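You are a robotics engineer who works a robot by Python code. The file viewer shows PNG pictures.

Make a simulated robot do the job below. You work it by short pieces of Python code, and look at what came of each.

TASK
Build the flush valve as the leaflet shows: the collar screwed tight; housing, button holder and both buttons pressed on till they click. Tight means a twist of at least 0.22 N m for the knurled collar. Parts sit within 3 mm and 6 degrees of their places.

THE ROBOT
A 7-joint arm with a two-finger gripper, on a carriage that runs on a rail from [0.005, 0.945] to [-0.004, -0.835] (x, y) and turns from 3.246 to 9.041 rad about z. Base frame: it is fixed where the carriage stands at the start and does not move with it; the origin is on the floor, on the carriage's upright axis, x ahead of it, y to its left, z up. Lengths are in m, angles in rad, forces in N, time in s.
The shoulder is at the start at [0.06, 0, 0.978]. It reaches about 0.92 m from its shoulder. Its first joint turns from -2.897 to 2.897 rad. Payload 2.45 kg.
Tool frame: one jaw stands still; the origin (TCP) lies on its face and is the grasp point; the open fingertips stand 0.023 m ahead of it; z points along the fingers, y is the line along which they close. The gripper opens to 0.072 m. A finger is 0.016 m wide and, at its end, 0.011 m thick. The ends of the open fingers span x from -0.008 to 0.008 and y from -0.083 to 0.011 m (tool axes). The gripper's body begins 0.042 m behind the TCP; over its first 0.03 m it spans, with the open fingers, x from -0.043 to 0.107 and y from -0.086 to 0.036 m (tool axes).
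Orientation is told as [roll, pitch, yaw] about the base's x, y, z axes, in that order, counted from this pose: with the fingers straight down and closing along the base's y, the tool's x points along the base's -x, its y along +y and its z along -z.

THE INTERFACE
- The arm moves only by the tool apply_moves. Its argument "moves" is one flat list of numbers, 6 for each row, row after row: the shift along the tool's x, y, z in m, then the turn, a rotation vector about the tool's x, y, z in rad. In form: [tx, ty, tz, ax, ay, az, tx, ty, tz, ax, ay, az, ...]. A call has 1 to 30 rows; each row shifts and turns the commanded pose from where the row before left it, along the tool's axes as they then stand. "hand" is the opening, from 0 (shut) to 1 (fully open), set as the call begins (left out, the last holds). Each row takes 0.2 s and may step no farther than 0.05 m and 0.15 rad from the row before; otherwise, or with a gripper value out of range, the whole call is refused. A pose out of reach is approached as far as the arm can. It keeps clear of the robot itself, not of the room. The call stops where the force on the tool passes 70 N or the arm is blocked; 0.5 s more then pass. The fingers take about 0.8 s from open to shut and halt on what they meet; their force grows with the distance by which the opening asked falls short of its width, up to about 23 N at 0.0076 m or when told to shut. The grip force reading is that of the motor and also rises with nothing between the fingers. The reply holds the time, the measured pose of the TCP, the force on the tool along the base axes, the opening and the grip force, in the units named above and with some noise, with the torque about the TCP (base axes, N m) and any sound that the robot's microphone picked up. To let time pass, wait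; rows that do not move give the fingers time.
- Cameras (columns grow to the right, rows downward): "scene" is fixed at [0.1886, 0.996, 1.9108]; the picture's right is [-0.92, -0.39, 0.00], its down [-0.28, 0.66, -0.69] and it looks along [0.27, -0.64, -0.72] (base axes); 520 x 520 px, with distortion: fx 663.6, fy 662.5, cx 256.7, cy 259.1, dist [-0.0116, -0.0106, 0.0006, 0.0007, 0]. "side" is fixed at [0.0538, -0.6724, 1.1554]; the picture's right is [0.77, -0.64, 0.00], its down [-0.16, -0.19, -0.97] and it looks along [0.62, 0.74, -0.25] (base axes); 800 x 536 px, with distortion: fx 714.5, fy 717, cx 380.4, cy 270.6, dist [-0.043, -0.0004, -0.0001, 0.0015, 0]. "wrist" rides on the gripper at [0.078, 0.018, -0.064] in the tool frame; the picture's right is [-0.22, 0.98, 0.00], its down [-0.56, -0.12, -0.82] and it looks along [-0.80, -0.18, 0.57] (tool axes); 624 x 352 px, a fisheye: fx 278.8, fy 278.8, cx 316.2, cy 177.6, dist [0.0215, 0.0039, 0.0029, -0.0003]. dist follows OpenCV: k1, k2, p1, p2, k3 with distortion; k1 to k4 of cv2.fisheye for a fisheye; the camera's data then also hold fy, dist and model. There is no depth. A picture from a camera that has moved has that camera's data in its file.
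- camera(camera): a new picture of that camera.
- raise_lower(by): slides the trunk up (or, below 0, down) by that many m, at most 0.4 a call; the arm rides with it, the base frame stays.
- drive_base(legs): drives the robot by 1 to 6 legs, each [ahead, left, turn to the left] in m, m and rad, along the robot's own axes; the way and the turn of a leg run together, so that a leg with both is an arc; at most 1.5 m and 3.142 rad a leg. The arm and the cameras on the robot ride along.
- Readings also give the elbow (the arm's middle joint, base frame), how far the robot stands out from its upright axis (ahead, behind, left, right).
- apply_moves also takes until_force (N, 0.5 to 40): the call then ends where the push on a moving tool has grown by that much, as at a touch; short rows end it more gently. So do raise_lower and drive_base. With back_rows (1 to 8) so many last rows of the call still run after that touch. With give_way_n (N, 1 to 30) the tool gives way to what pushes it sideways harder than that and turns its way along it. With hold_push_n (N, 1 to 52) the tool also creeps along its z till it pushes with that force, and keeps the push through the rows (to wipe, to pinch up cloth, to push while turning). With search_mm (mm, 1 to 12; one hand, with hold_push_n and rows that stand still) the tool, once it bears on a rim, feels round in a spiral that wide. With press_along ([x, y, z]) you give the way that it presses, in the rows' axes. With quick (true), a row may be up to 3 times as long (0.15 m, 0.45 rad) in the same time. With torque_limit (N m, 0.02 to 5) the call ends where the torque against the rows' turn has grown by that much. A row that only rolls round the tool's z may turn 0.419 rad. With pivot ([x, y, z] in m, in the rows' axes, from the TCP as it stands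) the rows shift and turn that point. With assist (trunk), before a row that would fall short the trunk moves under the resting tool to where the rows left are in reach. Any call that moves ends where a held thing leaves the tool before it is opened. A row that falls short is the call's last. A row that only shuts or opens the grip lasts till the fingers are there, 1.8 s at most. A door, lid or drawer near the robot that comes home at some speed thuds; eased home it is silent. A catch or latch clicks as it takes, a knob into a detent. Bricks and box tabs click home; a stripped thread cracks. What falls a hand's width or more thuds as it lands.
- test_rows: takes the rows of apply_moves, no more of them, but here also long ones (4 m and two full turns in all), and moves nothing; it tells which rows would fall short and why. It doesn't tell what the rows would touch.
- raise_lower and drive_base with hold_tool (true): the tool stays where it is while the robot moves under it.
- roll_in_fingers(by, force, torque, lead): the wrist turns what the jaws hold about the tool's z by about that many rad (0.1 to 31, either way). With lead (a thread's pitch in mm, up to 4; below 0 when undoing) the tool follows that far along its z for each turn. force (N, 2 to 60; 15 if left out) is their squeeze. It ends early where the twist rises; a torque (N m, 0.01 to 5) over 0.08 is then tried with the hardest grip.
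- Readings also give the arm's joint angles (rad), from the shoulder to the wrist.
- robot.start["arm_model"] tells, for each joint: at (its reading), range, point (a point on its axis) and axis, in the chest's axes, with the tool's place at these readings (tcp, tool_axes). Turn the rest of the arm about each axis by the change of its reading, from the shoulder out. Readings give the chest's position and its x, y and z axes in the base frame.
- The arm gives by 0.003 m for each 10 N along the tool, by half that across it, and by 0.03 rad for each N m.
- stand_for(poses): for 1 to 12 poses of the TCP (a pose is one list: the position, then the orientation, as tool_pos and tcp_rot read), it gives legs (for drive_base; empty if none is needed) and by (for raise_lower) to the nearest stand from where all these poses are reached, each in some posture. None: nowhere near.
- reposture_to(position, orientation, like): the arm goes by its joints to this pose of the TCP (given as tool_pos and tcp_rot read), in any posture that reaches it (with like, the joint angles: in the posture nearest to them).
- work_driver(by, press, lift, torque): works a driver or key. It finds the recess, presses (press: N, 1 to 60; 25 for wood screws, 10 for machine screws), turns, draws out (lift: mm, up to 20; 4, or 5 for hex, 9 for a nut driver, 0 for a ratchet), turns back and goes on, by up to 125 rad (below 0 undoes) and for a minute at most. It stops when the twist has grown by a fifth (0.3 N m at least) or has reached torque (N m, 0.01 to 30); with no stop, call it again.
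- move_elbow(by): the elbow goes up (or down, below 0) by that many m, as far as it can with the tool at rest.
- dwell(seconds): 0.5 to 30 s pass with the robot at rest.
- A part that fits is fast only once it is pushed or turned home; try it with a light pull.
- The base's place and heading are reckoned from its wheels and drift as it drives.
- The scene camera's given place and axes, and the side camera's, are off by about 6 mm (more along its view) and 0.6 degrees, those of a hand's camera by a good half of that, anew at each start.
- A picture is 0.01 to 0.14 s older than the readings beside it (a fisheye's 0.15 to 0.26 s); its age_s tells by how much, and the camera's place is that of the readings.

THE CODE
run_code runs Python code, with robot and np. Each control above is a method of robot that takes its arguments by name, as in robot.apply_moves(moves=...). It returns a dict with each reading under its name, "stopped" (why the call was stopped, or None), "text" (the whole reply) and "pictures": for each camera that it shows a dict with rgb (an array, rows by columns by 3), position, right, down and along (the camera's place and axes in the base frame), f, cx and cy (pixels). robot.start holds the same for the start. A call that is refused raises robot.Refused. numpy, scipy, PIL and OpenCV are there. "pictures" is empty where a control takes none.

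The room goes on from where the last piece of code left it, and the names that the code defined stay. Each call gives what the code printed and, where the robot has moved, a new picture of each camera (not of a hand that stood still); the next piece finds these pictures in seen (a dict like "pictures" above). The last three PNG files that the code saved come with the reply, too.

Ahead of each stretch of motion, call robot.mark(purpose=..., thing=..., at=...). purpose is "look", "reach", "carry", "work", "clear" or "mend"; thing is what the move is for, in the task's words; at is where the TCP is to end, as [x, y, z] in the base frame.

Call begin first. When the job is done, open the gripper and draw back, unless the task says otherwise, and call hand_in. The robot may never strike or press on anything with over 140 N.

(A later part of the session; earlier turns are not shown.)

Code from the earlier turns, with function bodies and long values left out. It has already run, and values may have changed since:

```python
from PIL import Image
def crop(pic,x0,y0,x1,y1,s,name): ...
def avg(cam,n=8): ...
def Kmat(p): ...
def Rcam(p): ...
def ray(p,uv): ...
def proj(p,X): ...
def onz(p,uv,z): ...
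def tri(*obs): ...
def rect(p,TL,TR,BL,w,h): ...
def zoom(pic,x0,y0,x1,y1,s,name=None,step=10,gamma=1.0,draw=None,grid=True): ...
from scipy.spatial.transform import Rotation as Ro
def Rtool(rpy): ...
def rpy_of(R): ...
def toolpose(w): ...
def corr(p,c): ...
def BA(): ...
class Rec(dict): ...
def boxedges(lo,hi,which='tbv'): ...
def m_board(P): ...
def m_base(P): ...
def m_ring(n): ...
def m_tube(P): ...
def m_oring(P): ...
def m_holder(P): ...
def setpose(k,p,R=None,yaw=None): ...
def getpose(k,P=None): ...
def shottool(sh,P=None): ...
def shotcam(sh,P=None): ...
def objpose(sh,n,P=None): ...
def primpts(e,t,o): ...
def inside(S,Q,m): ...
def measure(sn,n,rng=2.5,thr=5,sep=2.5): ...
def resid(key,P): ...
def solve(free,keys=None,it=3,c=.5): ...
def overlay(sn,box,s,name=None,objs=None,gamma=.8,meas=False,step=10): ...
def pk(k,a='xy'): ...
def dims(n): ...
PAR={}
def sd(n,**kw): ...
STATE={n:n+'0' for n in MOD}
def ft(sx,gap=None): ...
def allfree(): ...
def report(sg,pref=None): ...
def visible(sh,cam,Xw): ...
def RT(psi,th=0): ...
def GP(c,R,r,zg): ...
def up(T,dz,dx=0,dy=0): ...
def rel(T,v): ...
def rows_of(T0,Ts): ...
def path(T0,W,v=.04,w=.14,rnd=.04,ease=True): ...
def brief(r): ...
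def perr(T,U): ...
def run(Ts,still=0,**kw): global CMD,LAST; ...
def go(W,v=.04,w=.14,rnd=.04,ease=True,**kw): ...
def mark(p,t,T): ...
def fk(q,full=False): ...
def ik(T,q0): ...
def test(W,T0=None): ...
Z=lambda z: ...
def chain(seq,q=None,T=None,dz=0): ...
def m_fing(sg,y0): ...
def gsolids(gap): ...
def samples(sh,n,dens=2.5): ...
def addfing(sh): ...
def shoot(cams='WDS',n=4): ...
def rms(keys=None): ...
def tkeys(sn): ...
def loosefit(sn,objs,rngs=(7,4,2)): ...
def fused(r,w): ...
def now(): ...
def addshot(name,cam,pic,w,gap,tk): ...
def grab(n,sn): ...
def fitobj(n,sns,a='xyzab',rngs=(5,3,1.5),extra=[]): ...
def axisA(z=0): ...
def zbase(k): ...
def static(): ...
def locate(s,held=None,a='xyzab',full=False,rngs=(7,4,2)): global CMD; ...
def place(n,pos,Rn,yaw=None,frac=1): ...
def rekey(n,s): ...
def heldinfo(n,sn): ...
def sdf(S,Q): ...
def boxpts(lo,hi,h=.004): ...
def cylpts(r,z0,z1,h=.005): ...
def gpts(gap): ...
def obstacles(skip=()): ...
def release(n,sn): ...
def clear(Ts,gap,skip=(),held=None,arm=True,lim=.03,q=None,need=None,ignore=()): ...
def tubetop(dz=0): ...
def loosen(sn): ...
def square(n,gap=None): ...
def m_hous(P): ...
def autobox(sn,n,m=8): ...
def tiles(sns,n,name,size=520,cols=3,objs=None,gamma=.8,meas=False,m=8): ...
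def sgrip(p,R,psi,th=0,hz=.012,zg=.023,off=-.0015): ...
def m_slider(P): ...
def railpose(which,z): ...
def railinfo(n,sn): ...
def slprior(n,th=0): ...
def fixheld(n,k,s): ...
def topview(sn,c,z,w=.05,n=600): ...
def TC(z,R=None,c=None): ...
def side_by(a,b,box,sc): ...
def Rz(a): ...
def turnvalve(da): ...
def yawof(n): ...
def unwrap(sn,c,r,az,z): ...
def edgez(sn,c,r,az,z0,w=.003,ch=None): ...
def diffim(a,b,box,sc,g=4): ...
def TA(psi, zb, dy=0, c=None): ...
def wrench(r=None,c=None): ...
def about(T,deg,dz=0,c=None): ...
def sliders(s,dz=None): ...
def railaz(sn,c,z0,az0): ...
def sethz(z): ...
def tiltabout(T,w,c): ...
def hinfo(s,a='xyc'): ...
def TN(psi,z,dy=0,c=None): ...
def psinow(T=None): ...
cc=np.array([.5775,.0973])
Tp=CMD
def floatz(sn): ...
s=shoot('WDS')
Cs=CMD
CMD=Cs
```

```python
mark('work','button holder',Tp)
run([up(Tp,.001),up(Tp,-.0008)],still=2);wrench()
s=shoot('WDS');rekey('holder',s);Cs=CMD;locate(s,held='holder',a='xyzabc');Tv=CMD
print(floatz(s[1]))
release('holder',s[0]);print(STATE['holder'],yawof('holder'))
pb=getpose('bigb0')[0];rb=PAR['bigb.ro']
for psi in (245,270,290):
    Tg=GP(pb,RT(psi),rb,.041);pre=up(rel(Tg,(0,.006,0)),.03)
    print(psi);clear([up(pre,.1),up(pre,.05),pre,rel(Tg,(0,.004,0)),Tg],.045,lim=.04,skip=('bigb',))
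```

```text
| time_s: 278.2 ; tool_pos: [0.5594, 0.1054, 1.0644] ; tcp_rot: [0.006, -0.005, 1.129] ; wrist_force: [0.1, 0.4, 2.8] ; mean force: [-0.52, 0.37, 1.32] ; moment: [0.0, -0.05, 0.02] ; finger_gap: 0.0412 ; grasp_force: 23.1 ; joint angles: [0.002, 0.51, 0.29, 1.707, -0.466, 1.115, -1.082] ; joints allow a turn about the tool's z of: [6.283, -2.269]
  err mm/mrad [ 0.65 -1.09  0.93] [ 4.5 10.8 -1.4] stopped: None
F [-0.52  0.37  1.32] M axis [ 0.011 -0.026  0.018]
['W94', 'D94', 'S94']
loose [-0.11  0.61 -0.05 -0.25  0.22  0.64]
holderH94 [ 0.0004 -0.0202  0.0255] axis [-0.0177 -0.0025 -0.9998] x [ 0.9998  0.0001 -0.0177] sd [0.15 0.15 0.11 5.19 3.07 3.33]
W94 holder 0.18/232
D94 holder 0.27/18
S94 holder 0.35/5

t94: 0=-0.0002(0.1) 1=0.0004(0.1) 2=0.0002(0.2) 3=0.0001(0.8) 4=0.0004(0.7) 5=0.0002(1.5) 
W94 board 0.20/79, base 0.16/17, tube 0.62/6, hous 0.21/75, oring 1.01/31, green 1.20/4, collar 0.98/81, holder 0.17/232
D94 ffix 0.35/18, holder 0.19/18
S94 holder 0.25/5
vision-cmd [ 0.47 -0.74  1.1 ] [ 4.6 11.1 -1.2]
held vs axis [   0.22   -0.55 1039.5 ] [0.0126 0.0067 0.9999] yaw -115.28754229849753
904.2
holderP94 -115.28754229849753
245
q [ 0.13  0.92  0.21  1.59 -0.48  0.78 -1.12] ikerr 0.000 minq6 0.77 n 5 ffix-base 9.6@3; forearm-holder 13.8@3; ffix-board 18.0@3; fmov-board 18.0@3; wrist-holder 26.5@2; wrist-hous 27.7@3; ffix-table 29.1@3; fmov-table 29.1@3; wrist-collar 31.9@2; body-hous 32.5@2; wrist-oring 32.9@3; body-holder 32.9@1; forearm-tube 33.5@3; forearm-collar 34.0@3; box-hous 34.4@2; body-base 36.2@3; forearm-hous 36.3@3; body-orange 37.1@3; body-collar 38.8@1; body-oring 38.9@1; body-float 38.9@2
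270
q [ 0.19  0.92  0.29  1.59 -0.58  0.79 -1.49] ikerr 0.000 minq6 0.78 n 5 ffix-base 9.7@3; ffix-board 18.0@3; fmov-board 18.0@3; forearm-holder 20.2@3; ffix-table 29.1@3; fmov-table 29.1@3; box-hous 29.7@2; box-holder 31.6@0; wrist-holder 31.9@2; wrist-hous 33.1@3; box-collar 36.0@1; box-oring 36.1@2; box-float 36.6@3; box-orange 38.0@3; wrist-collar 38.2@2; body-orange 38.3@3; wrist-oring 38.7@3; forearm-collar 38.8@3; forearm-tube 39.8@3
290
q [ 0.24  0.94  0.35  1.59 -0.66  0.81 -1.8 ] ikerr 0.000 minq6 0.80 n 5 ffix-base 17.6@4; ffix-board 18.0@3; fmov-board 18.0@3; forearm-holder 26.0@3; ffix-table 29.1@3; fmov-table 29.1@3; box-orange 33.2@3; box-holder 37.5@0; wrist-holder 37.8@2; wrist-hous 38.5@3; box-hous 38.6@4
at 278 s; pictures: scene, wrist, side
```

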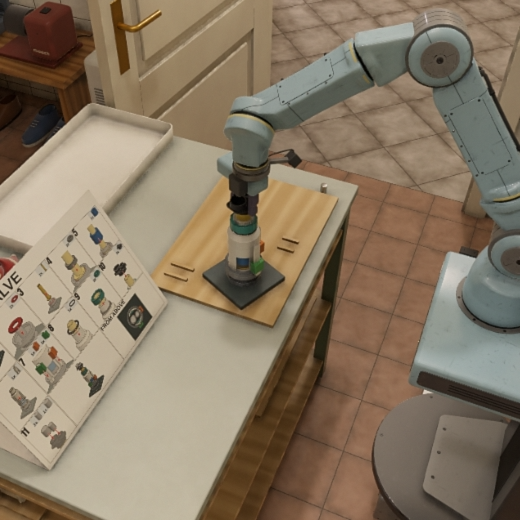

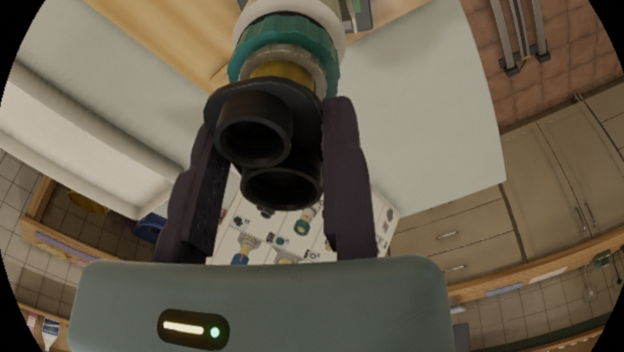

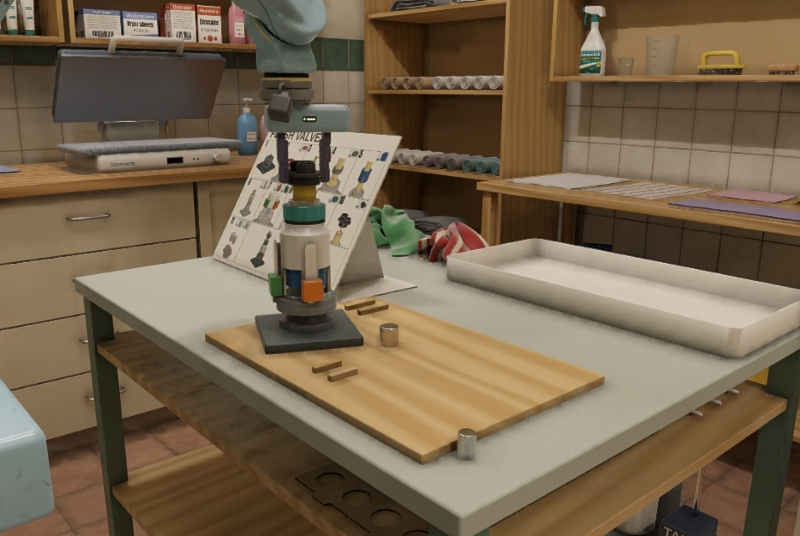

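```python
Rb=RT(290,-8)
def GB(p,R,r,h,depth=.009):
    # grip so that the fingertips' middle reaches 'depth' below the button's top
    return GP(p+Z(h-depth),R,r,.023)
Tg=GB(pb,Rb,rb,PAR['bigb.h']);pre=up(rel(Tg,(0,.006,0)),.025)
Ts0=[rel(Tv,(0,.0003,0)),rel(Tv,(0,.0018,0)),rel(up(Tv,.002),(0,.005,0))]
W=[rel(up(Tv,.045),(0,.006,0)),(np.array([.615,-.012,1.10]),RT(272,-4)),up(pre,.07,.004,-.012),pre]
Ts=Ts0+path(Ts0[-1],W,.035,.14,.02)
CMD=up(Tv,-.0006)
clear(Ts[2:],.052,need=.003,lim=.04)
mark('clear','button holder',W[0])
mark('reach','big button',Tg)
run(Ts,still=2,hand=.053/.072)
s=shoot('WDS');locate(s)
fitobj('bigb',s,'xy',extra=['bigb.ro','bigb.h']);print(PAR['bigb.ro'],PAR['bigb.h'])
fitobj('holder',s[1:],'xyzc',(3,2,1.5));print(yawof('holder'))
tiles(s,'bigb','a.png',objs=['bigb'],m=20);tiles(s[1:],'holder','b.png',objs=['holder','tube'],m=20,cols=2,gamma=.6)
```

```text
q [ 0.33  0.92  0.43  1.56 -0.53  0.91 -1.99] ikerr 0.000 minq6 0.91 n 14 ffix-holder 4.7@0; fmov-holder 5.7@1; ffix-tube 9.1@0; fmov-tube 11.8@1; ffix-bigb 17.1@13; ffix-hous 25.2@0; fmov-hous 25.3@0; fmov-bigb 27.6@13; fmov-collar 31.9@0; ffix-collar 32.2@0; ffix-base 35.3@13
| time_s: 282.3 ; tool_pos: [0.625, -0.0125, 0.8998] ; tcp_rot: [-0.006, -0.142, 1.915] ; wrist_force: [-0.1, -0.9, -0.8] ; mean force: [0.35, 0.0, 0.01] ; moment: [0.0, -0.01, 0.0] ; finger_gap: 0.0532 ; grasp_force: 0.0 ; joint angles: [0.326, 0.911, 0.422, 1.567, -0.524, 0.906, -1.993] ; joints allow a turn about the tool's z of: [6.283, -1.222]
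  err mm/mrad [-0.01 -0.08  2.84] [ 3.3 -5.8 -5.5] stopped: None
['W95', 'D95', 'S95']
loose [ 1.31 -0.36 -0.87 -2.2   3.33 10.66]

t95: 0=0.0006(0.1) 1=-0.0004(0.1) 2=-0.0009(0.1) 3=-0.0019(0.9) 4=0.0013(0.7) 5=0.0050(1.0) 
W95 board 0.15/135, base 0.20/234, orange 0.31/33, bigb 0.96/93
D95 ffix 0.15/16
vision-cmd [ 0.57 -0.47  1.95] [ 1.4 -4.5 -0.4]
bigb0 [ 0.6398 -0.0033  0.8315] axis [0. 0. 1.] x [1. 0. 0.] sd [0.09 0.17 0.09 0.21]
W95 bigb 0.40/82
D95 bigb 0.28/27
0.011909777368123108 0.02699325101827082
holderP94 [0.5774 0.0978 1.0395] axis [0.0126 0.0067 0.9999] x [-0.4428 -0.8965  0.0116] sd [ 0.31  0.44  0.19 17.51]
D95 holder 0.13/23
S95 holder 0.11/12
-116.28497672279242
Traceback (most recent call last):
  File "code135", line 18, in <module>
    tiles(s,'bigb','a.png',objs=['bigb'],m=20);tiles(s[1:],'holder','b.png',objs=['holder','tube'],m=20,cols=2,gamma=.6)
    ~~~~~^^^^^^^^^^^^^^^^^^^^^^^^^^^^^^^^^^^^^
  File "code36", line 25, in tiles
    b=autobox(sn,n,m);c=overlay(sn,b,size/(b[2]-b[0]),objs=[n] if objs is None else objs,gamma=gamma,meas=meas,step=20);c=cv2.resize(c,(size,size));cv2.putText(c,sn,(size-60,size-10),0,.6,(255,255,0),2);ims.append(c)
  File "code36", line 20, in autobox
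    uv=np.concatenate([g[2] for g in samples(SH[sn],n)]);lo=uv.min(0)-m;hi=uv.max(0)+m;c=(lo+hi)/2;w=max(hi-lo)/2
ValueError: need at least one array to concatenate
at 282 s; pictures: scene, wrist, side
```

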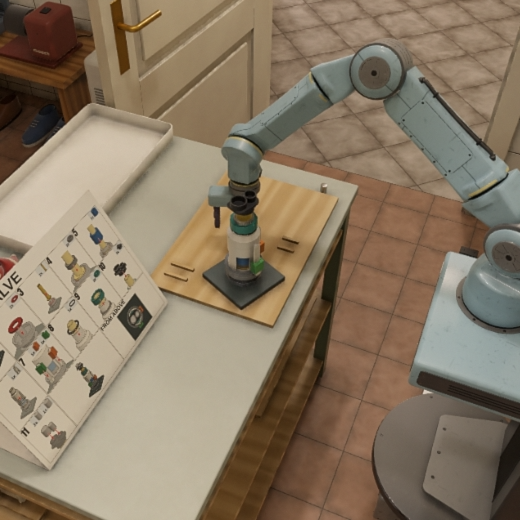

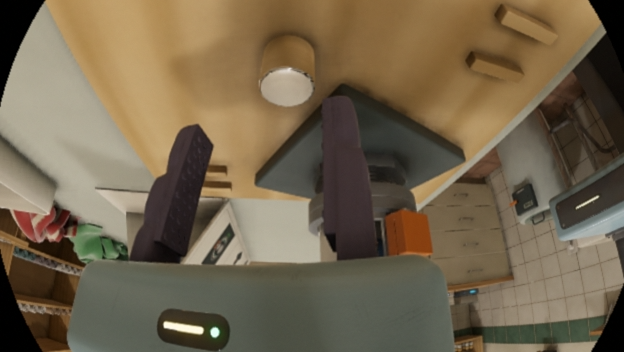

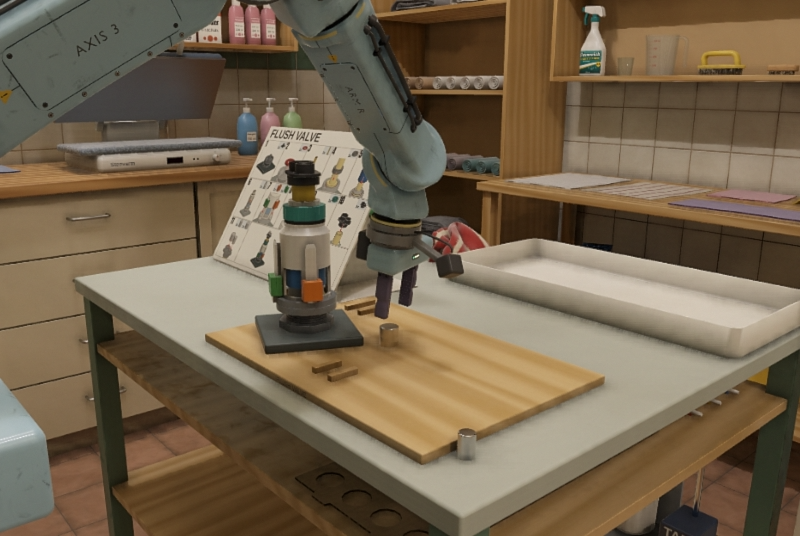

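```python
tiles(s[:2],'bigb','b.png',objs=['bigb'],m=20,cols=2)
pb=getpose('bigb0')[0];rb=.012
Tg=GB(pb,Rb,rb,.027,.009)
mark('reach','big button',Tg)
go([rel(Tg,(0,.004,-.004)),rel(Tg,(0,.0015,0))],.014,.14,.004,hand=.036/.072,still=2)
s=shoot('WD');locate(s);print('button in tool',(pb+Z(.018)-CMD[0])@CMD[1])
run([rel(Tg,(0,.0002,0)),rel(Tg,(0,-.0003,0))],still=2,hand=0)
s=shoot('WDS');grab('bigb',s[0]);rekey('bigb',s);locate(s,held='bigb')
tiles(s[:2],'bigb','a.png',objs=['bigb'],m=20,cols=2)
```

```text
| time_s: 283.7 ; tool_pos: [0.629, -0.0124, 0.8705] ; tcp_rot: [0.003, -0.14, 1.922] ; wrist_force: [-0.1, -0.7, -1.0] ; mean force: [0.4, -0.31, -0.15] ; moment: [0.0, 0.04, 0.04] ; finger_gap: 0.0361 ; grasp_force: 0.1 ; joint angles: [0.307, 0.97, 0.407, 1.541, -0.534, 0.878, -1.981] ; joints allow a turn about the tool's z of: [6.283, -1.222]
  err mm/mrad [ 0.81 -0.23 -1.6 ] [-0.4  2.3  2.6] stopped: None
['W96', 'D96']
loose [-0.3   2.26 -0.87  4.12 -5.68  0.43]

t96: 0=-0.0001(0.1) 1=0.0012(0.1) 2=0.0000(0.1) 3=0.0009(0.9) 4=-0.0011(0.7) 5=0.0010(0.9) 
W96 board 0.32/116, base 0.29/209, bigb 0.44/81
D96 ffix 0.37/16
vision-cmd [ 0.71  0.99 -1.57] [0.4 1.2 3.6]
button in tool [ 0.0005 -0.0125  0.0213]
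| time_s: 284.5 ; tool_pos: [0.6302, -0.0098, 0.87] ; tcp_rot: [0.005, -0.14, 1.911] ; wrist_force: [1.0, -0.8, 0.7] ; mean force: [0.06, -0.28, 0.17] ; moment: [-0.01, 0.01, 0.0] ; finger_gap: 0.0237 ; grasp_force: 22.9 ; joint angles: [0.307, 0.97, 0.405, 1.536, -0.532, 0.883, -1.979] ; joints allow a turn about the tool's z of: [6.283, -1.222]
  err mm/mrad [ 0.41  0.32 -1.24] [-1.2  3.5 -6.7] stopped: None
['W97', 'D97', 'S97']
loose [-0.83 -0.42 -0.64  3.96 -6.13  3.29]
bigbH97 [ 0.0025 -0.0128  0.0385] axis [-0.1537  0.0267 -0.9878] x [ 0.328  -0.9416 -0.0765] sd [0.25 0.16 0.28 7.32 7.07]
W97 bigb 0.41/70
D97 bigb 0.21/17

t97: 0=-0.0007(0.2) 1=-0.0016(0.2) 2=0.0001(0.1) 3=0.0014(1.0) 4=-0.0014(0.8) 5=0.0023(1.6) 
W97 board 0.36/112, base 0.25/190, bigb 0.46/70
D97 ffix 0.36/16, bigb 0.23/17
vision-cmd [-0.32 -1.26 -1.12] [ 0.2  2.1 -4.4]
held vs axis [  63.29 -101.39  832.42] [-0.0289  0.0043  0.9996] yaw 0.134374951604368
at 285 s; pictures: scene, wrist, side, b.png, a.png
```

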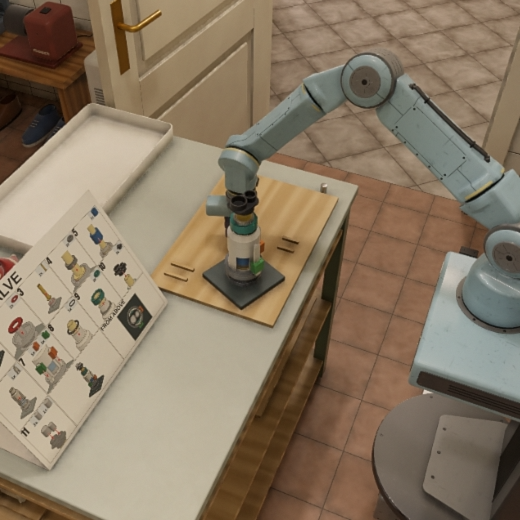

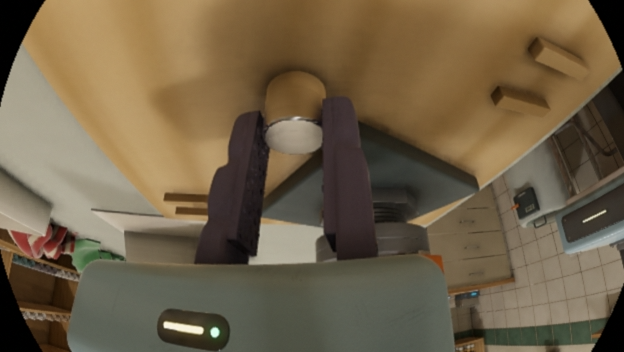

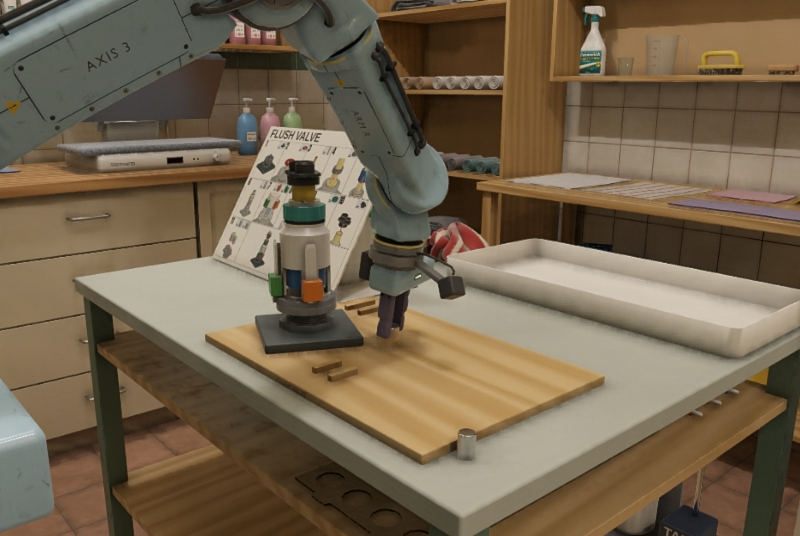

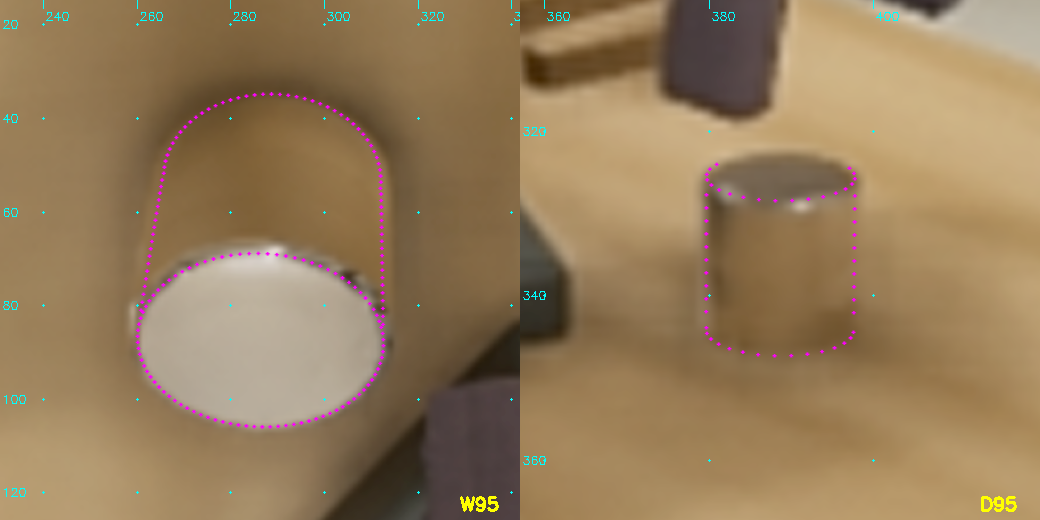

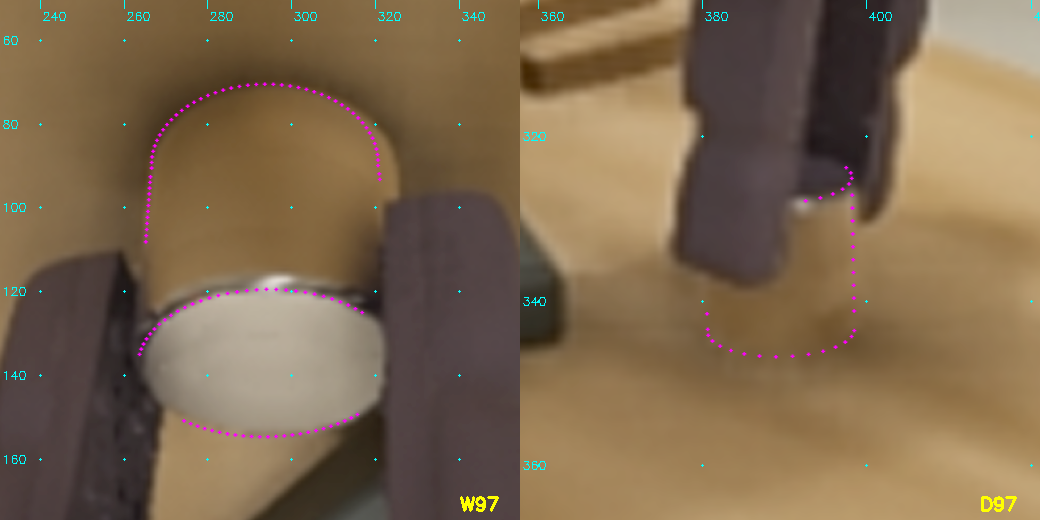

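```python
def setheld(n,pw,gap):
    k=STATE[n];T=CMD;p=(pw-T[0])@T[1];print('standing pose in tool',p);p[1]=-gap/2
    a=T[1].T@Z(1);a[1]=0;a/=np.linalg.norm(a);x=np.array([0,-1.,0]);setpose(k,p,np.c_[x,np.cross(a,x),a]);print(getpose(k))
setheld('bigb',pb,.0237)
def socket(which,dz=0):
    p,R=getpose(STATE['holder']);return p+R@np.array([PAR['holder.x'+which],0,PAR['holder.h']+dz])
def PB(n,pos,R):
    p,Rb_=getpose(STATE[n]);a=R@Rb_[:,2];w=np.cross(a,Z(1));R=Ro.from_rotvec(w).as_matrix()@R
    return (pos-R@p,R)
print(socket('b'))
Th=PB('bigb',socket('b',.006),RT(245,-8))
W=[up(CMD,.03,0,-.002),(np.array([.625,-.02,1.07]),RT(275,-8)),(Th[0]+[.02,-.06,.025],RT(255,-8)),up(Th,.02),Th]
Ts=path(CMD,W,.035,.145,.025)
clear(Ts,.024,held='bigb',skip=('bigb',),need=.003,lim=.04)
mark('carry','big button',up(Th,-.018))
run(Ts,still=2)
s=shoot('WDS');locate(s);heldinfo('bigb',s[0])
tiles(s,'holder','a.png',objs=['holder','bigb'],m=25,gamma=.6)
```

```text
standing pose in tool [ 0.0013 -0.0125  0.0398]
(array([ 0.0013, -0.0118,  0.0398]), array([[ 0.    , -0.9901, -0.1401],
       [-1.    ,  0.    ,  0.    ],
       [ 0.    ,  0.1401, -0.9901]]))
[0.5837 0.1101 1.068 ]
q [ 0.07  0.46  0.35  1.65 -0.36  1.14 -1.18] ikerr 0.000 minq6 0.90 n 14 held-holder 5.8@13; held-board 12.9@0; ffix-holder 21.5@13; fmov-holder 21.7@13; held-tube 22.1@13; held-base 23.1@0; held-table 24.0@0; ffix-base 25.6@0; fmov-board 28.6@0; ffix-board 28.6@0; fmov-tube 37.9@13; ffix-tube 37.9@13; fmov-table 39.7@0; ffix-table 39.8@0
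| time_s: 287.8 ; tool_pos: [0.5701, 0.1136, 1.1133] ; tcp_rot: [0.0, -0.139, 1.134] ; wrist_force: [0.0, -0.5, 0.7] ; mean force: [0.17, -0.29, -0.54] ; moment: [0.0, 0.02, -0.01] ; finger_gap: 0.0237 ; grasp_force: 22.7 ; joint angles: [0.066, 0.457, 0.349, 1.648, -0.365, 1.14, -1.173] ; joints allow a turn about the tool's z of: [6.109, -2.269]
  err mm/mrad [-1.16  2.74 -0.38] [-1.9 -0.2 -0.5] stopped: None
['W98', 'D98', 'S98']
loose [  0.92   1.52  -0.    -0.97   3.02 -16.85]

t98: 0=0.0007(0.1) 1=0.0014(0.1) 2=-0.0002(0.2) 3=0.0006(1.5) 4=0.0018(0.9) 5=-0.0021(1.8) 
W98 board 0.08/29, holder 0.45/168, collar 0.26/5
D98 ffix 0.18/17
vision-cmd [-0.51  4.17 -0.6 ] [-1.2  1.7 -2.7]
held vs axis [   5.81   17.02 1073.43] [0.0017 0.0012 1.    ] yaw -25.152776900504648
at 288 s; pictures: scene, wrist, side, a.png
```

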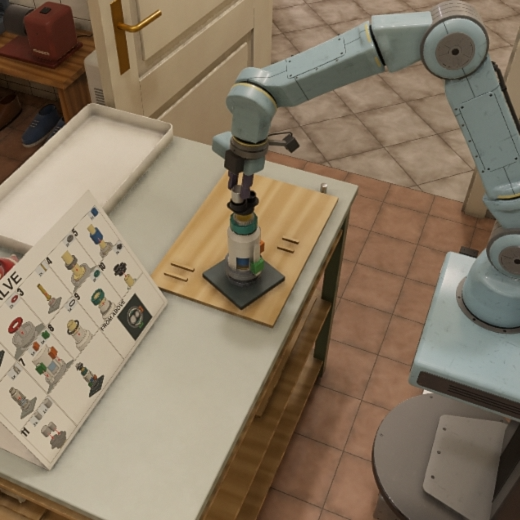

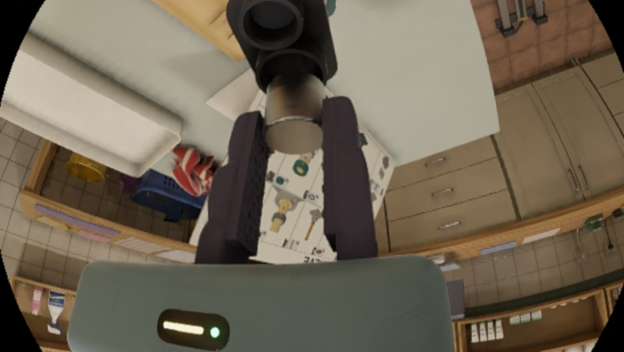

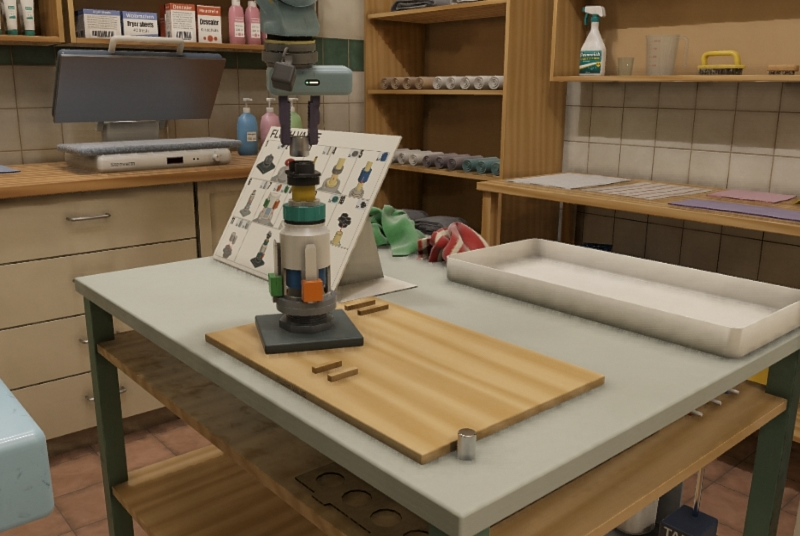

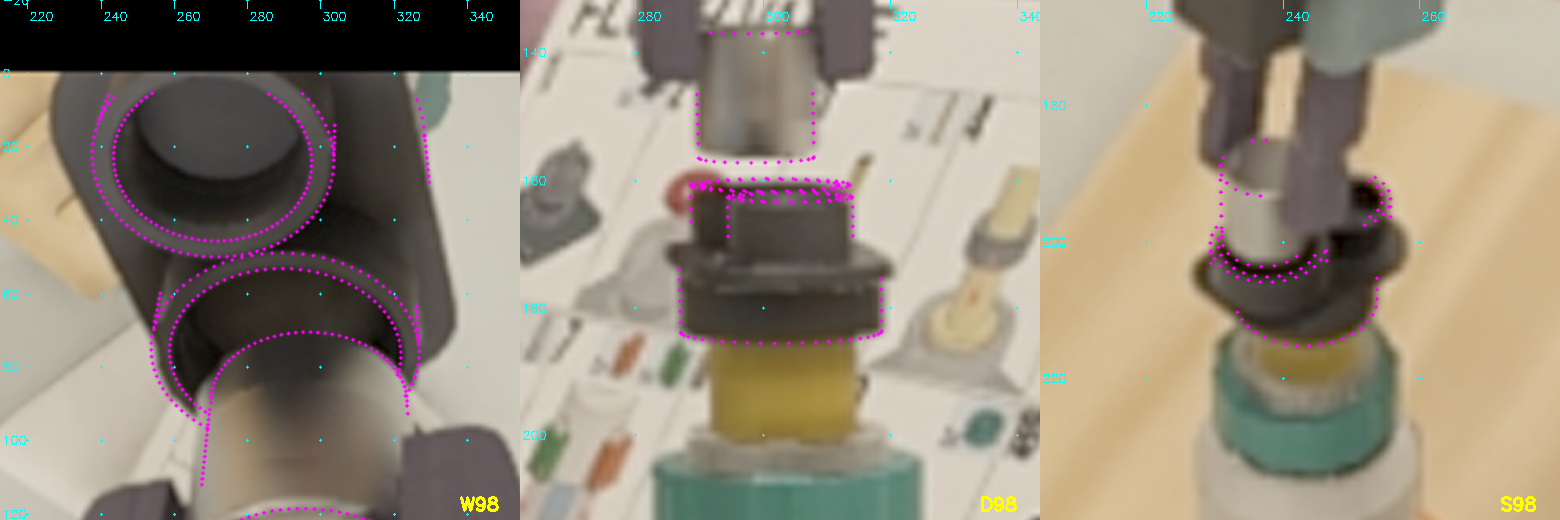

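```python
k=STATE['holder'];p,R=getpose(k);setpose(k,[PAR[k+':'+a] for a in 'xyz'],Rz(np.radians(1.0))@R)
CMD=now();locate(s);fitobj('holder',s+['D95','S95'],'xyzc',(3,2,1.5));locate(s);print(yawof('holder'))
PAR['bigb.ro']=.0127
heldinfo('bigb',s[0]);print('socket',(socket('b')-axisA(0))*1000)
Image.fromarray(np.hstack([overlay(s[0],(240,40,350,165),7,objs=['bigb','holder'],gamma=.6,step=20),overlay(s[1],(275,125,325,175),17.5,objs=['bigb','holder'],gamma=.6,step=20)])).save('a.png')
```

```text
loose [ 0.68  1.39  0.03 -0.32  2.74 -3.7 ]

t98: 0=0.0007(0.1) 1=0.0014(0.1) 2=-0.0001(0.2) 3=0.0007(1.5) 4=0.0020(0.9) 5=-0.0006(1.7) 
W98 board 0.09/28, holder 0.21/170, collar 0.32/5
D98 ffix 0.17/17
vision-cmd [ 0.67  1.38 -0.12] [ 0.7  2.  -0.6]
holderP94 [0.5773 0.0978 1.0396] axis [0.0125 0.0069 0.9999] x [-0.4265 -0.9044  0.0116] sd [0.08 0.09 0.12 3.45]
W98 holder 0.19/168
D98 holder 0.18/24
S98 holder 0.17/12
D95 holder 0.16/23
S95 holder 0.10/10
loose [ 0.63  1.34  0.05 -0.13  2.66 -3.14]

t98: 0=0.0006(0.1) 1=0.0013(0.1) 2=-0.0001(0.2) 3=0.0007(1.5) 4=0.0020(0.9) 5=-0.0005(1.7) 
W98 board 0.09/28, holder 0.20/170, collar 0.33/5
D98 ffix 0.17/16, holder 0.18/24
S98 holder 0.17/12
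vision-cmd [-0.04 -0.04  0.02] [ 0.1 -0.   0.1]
-115.24725069533892
held vs axis [   5.79   16.96 1073.54] [0.0018 0.0012 1.    ] yaw -25.058253152590144
socket [   6.0482   12.973  1068.0607]
at 288 s; pictures: a.png
```

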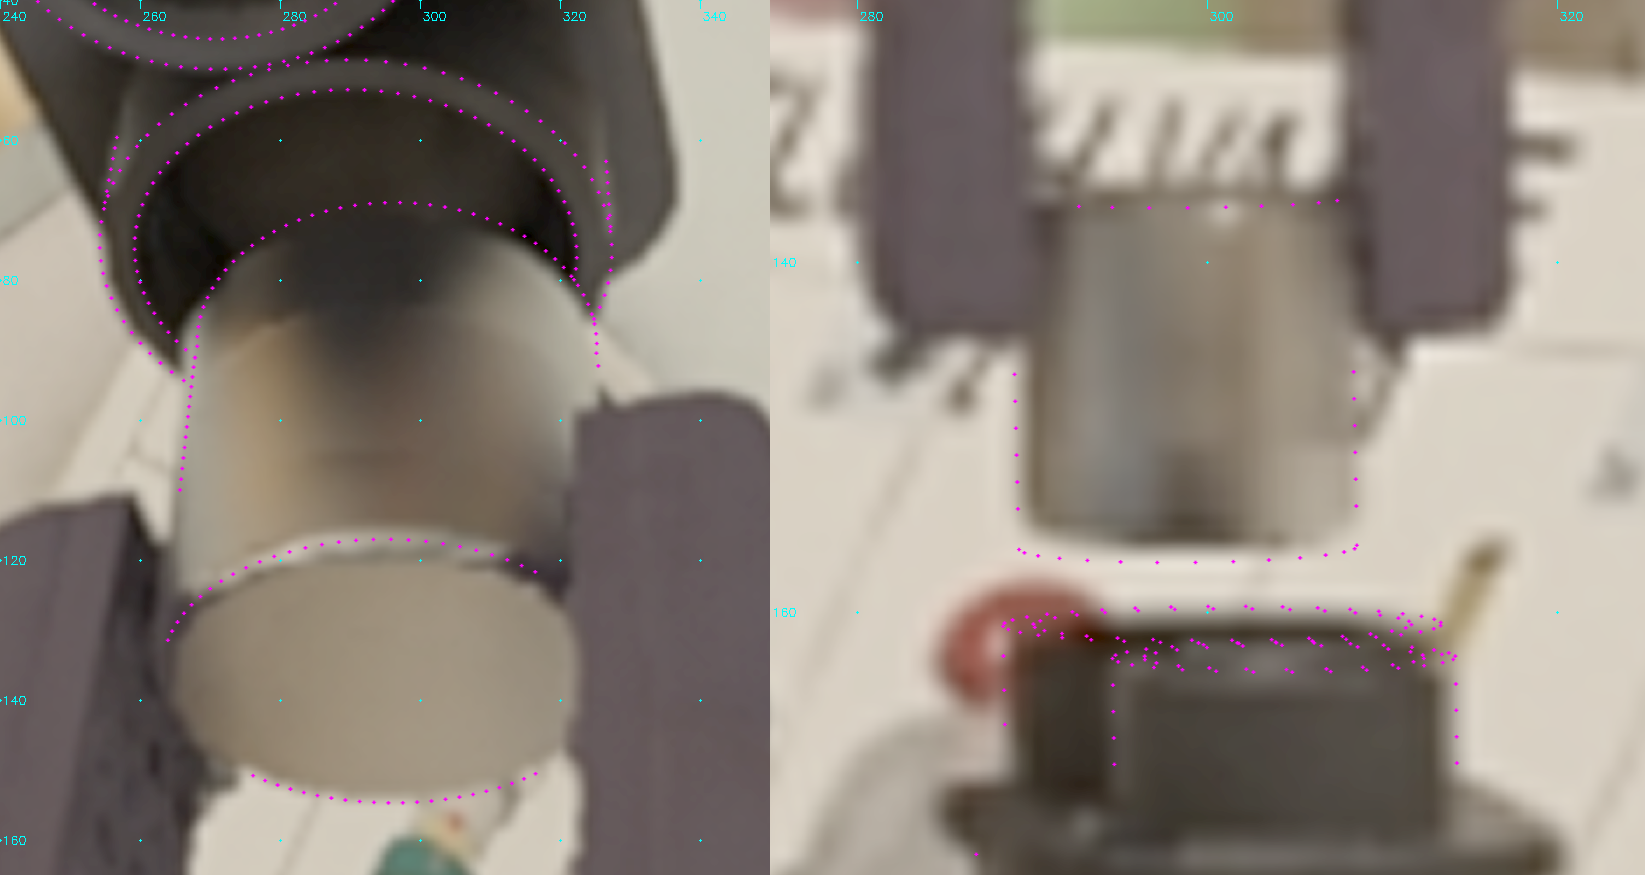

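```python
PAR[STATE['bigb']+':y']=-.0121
Th=PB('bigb',socket('b',.0025),RT(245,-8))
run([up(Th,.0015,0,.001),Th],still=2)
s=shoot('WDS');locate(s);heldinfo('bigb',s[0]);print('socket',(socket('b')-axisA(0))*1000)
Image.fromarray(np.hstack([overlay(s[0],(240,40,350,165),7,objs=['bigb','holder'],gamma=.6,step=20),overlay(s[2],(222,175,262,215),875/40,objs=['bigb','holder'],gamma=.6,step=20)])).save('a.png')
```

```text
| time_s: 288.7 ; tool_pos: [0.5711, 0.1098, 1.1092] ; tcp_rot: [0.0, -0.139, 1.134] ; wrist_force: [-0.6, -1.0, 0.1] ; mean force: [0.41, -0.3, 0.09] ; moment: [0.04, -0.01, 0.01] ; finger_gap: 0.0237 ; grasp_force: 23.2 ; joint angles: [0.073, 0.459, 0.347, 1.653, -0.361, 1.133, -1.18] ; joints allow a turn about the tool's z of: [6.109, -2.269]
  err mm/mrad [ 0.22 -1.26 -0.23] [-2.1 -0.2 -0.8] stopped: None
['W99', 'D99', 'S99']
loose [0.63 0.77 0.47 2.86 1.35 2.4 ]

t99: 0=0.0007(0.1) 1=0.0009(0.1) 2=0.0003(0.2) 3=0.0014(1.4) 4=0.0009(0.8) 5=0.0010(1.7) 
W99 board 0.09/30, holder 0.19/183, collar 0.60/9
D99 ffix 0.08/17
vision-cmd [ 0.91 -0.36  0.05] [-0.7  0.7  0.2]
held vs axis [   6.96   12.61 1070.61] [0.0007 0.0007 1.    ] yaw -24.989201114889458
socket [   6.0482   12.973  1068.0607]
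at 289 s; pictures: scene, wrist, side, a.png
```

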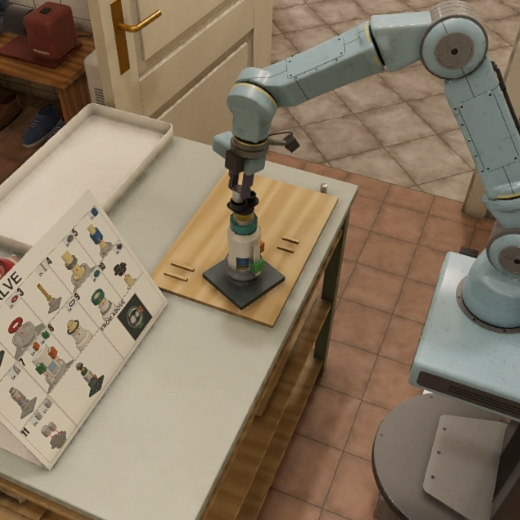

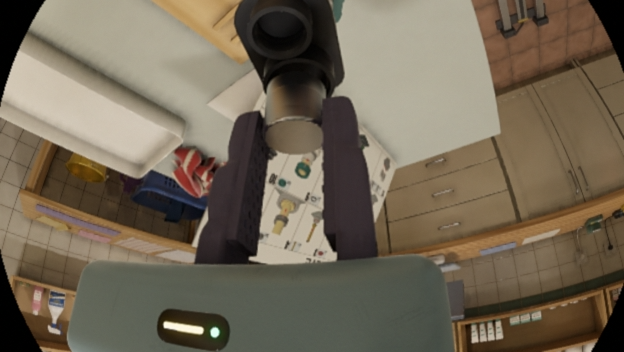

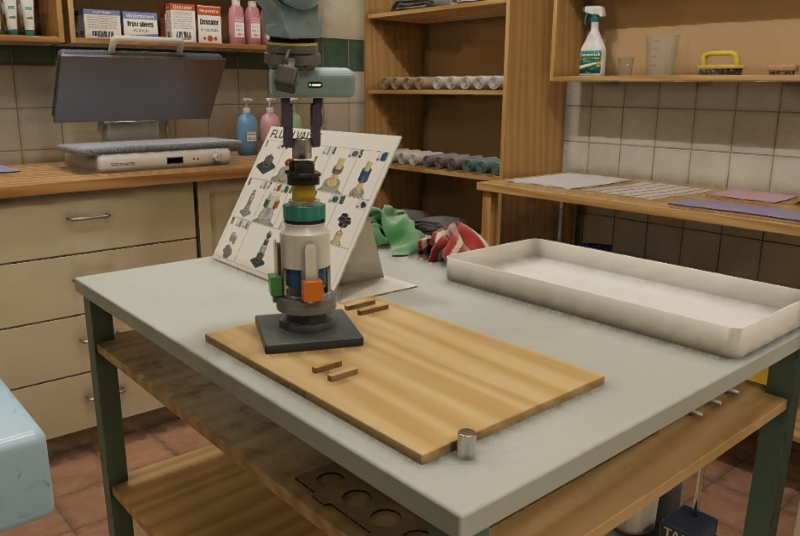

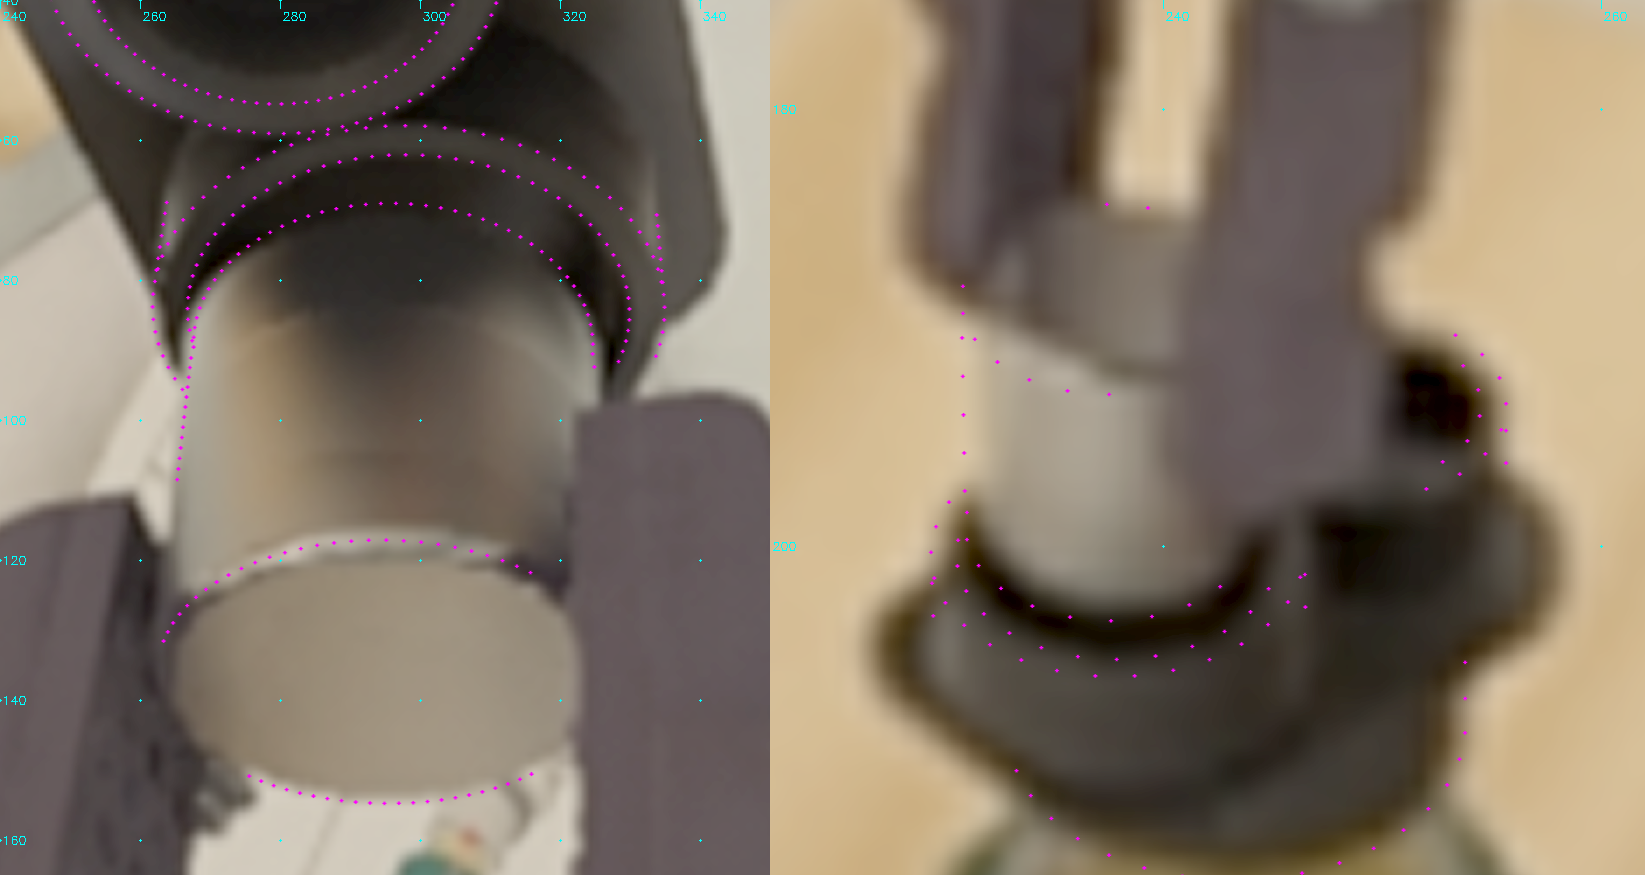

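```python
Th=PB('bigb',socket('b',0)+[.0001,-.0001,0],RT(245,-8))
run([up(Th,d) for d in (.0015,.0003,-.001,-.0023,-.0036,-.005)],still=2,until_force=3.5);wrench()
def look(n):
    s=shoot('WDS');locate(s);fitobj('holder',s,'xyzc',(4,2,1.5));locate(s);heldinfo(n,s[0]);print('holder yaw',yawof('holder')%360,'socket',(socket(n[0])-axisA(0))*1000)
    Image.fromarray(np.hstack([overlay(s[0],(230,10,360,165),5.6,objs=[n,'holder'],gamma=.6,step=20)[:860],overlay(s[1],(275,130,330,190),14.5,objs=[n,'holder'],gamma=.6,step=20)[:860]])).save('a.png')
    return s
s=look('bigb')
```

```text
| time_s: 290.9 ; tool_pos: [0.5714, 0.1094, 1.1042] ; tcp_rot: [-0.003, -0.141, 1.137] ; wrist_force: [0.2, 0.4, 0.3] ; mean force: [0.38, 1.14, 2.84] ; moment: [0.05, -0.04, -0.01] ; finger_gap: 0.0237 ; grasp_force: 22.9 ; joint angles: [0.077, 0.463, 0.347, 1.667, -0.354, 1.108, -1.175] ; joints allow a turn about the tool's z of: [6.109, -2.269] ; stopped in row 8: the force on the tool changed by as much as was asked; the commanded pose now lies on the row's line, as far along as the tool got
  err mm/mrad [ 0.45 -1.99  1.47] [-1.5 -3.4  1. ] stopped: stopped in row 8: the force on the tool changed by as much as was asked; the commanded pose now lies on the row's line, as far along as the tool got
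F [0.38 1.14 2.84] M axis [ 0.084 -0.023 -0.022]
['W100', 'D100', 'S100']
loose [ -0.6    2.31   0.14 -12.42   1.45  -3.34]

t100: 0=-0.0003(0.1) 1=0.0021(0.1) 2=-0.0001(0.2) 3=-0.0002(1.6) 4=0.0012(0.9) 5=-0.0002(1.8) 
W100 board 0.10/31, holder 0.24/174, collar 0.86/15
D100 ffix 0.45/18
vision-cmd [-0.34  2.06 -0.15] [-0.2  1.2 -0.2]
holderP94 [0.5774 0.0977 1.0395] axis [0.0125 0.0069 0.9999] x [-0.43   -0.9028  0.0116] sd [0.09 0.1  0.16 4.13]
W100 holder 0.22/174
D100 holder 0.23/25
S100 holder 0.36/12
loose [-0.43  2.17  0.03 -9.02  1.51 -3.68]

t100: 0=-0.0002(0.1) 1=0.0020(0.1) 2=-0.0002(0.2) 3=0.0000(1.6) 4=0.0012(0.9) 5=-0.0004(1.8) 
W100 board 0.08/30, holder 0.21/176, collar 1.03/14
D100 ffix 0.36/18, holder 0.23/25
S100 holder 0.36/12
vision-cmd [ 0.1  -0.07 -0.1 ] [ 0.2  0.  -0.2]
held vs axis [   6.45   12.82 1064.32] [-0.0022  0.0015  1.    ] yaw -24.967892166422395
holder yaw 244.53028751083752 socket [   6.198    12.8374 1067.9694]
at 291 s; pictures: scene, wrist, side, a.png
```

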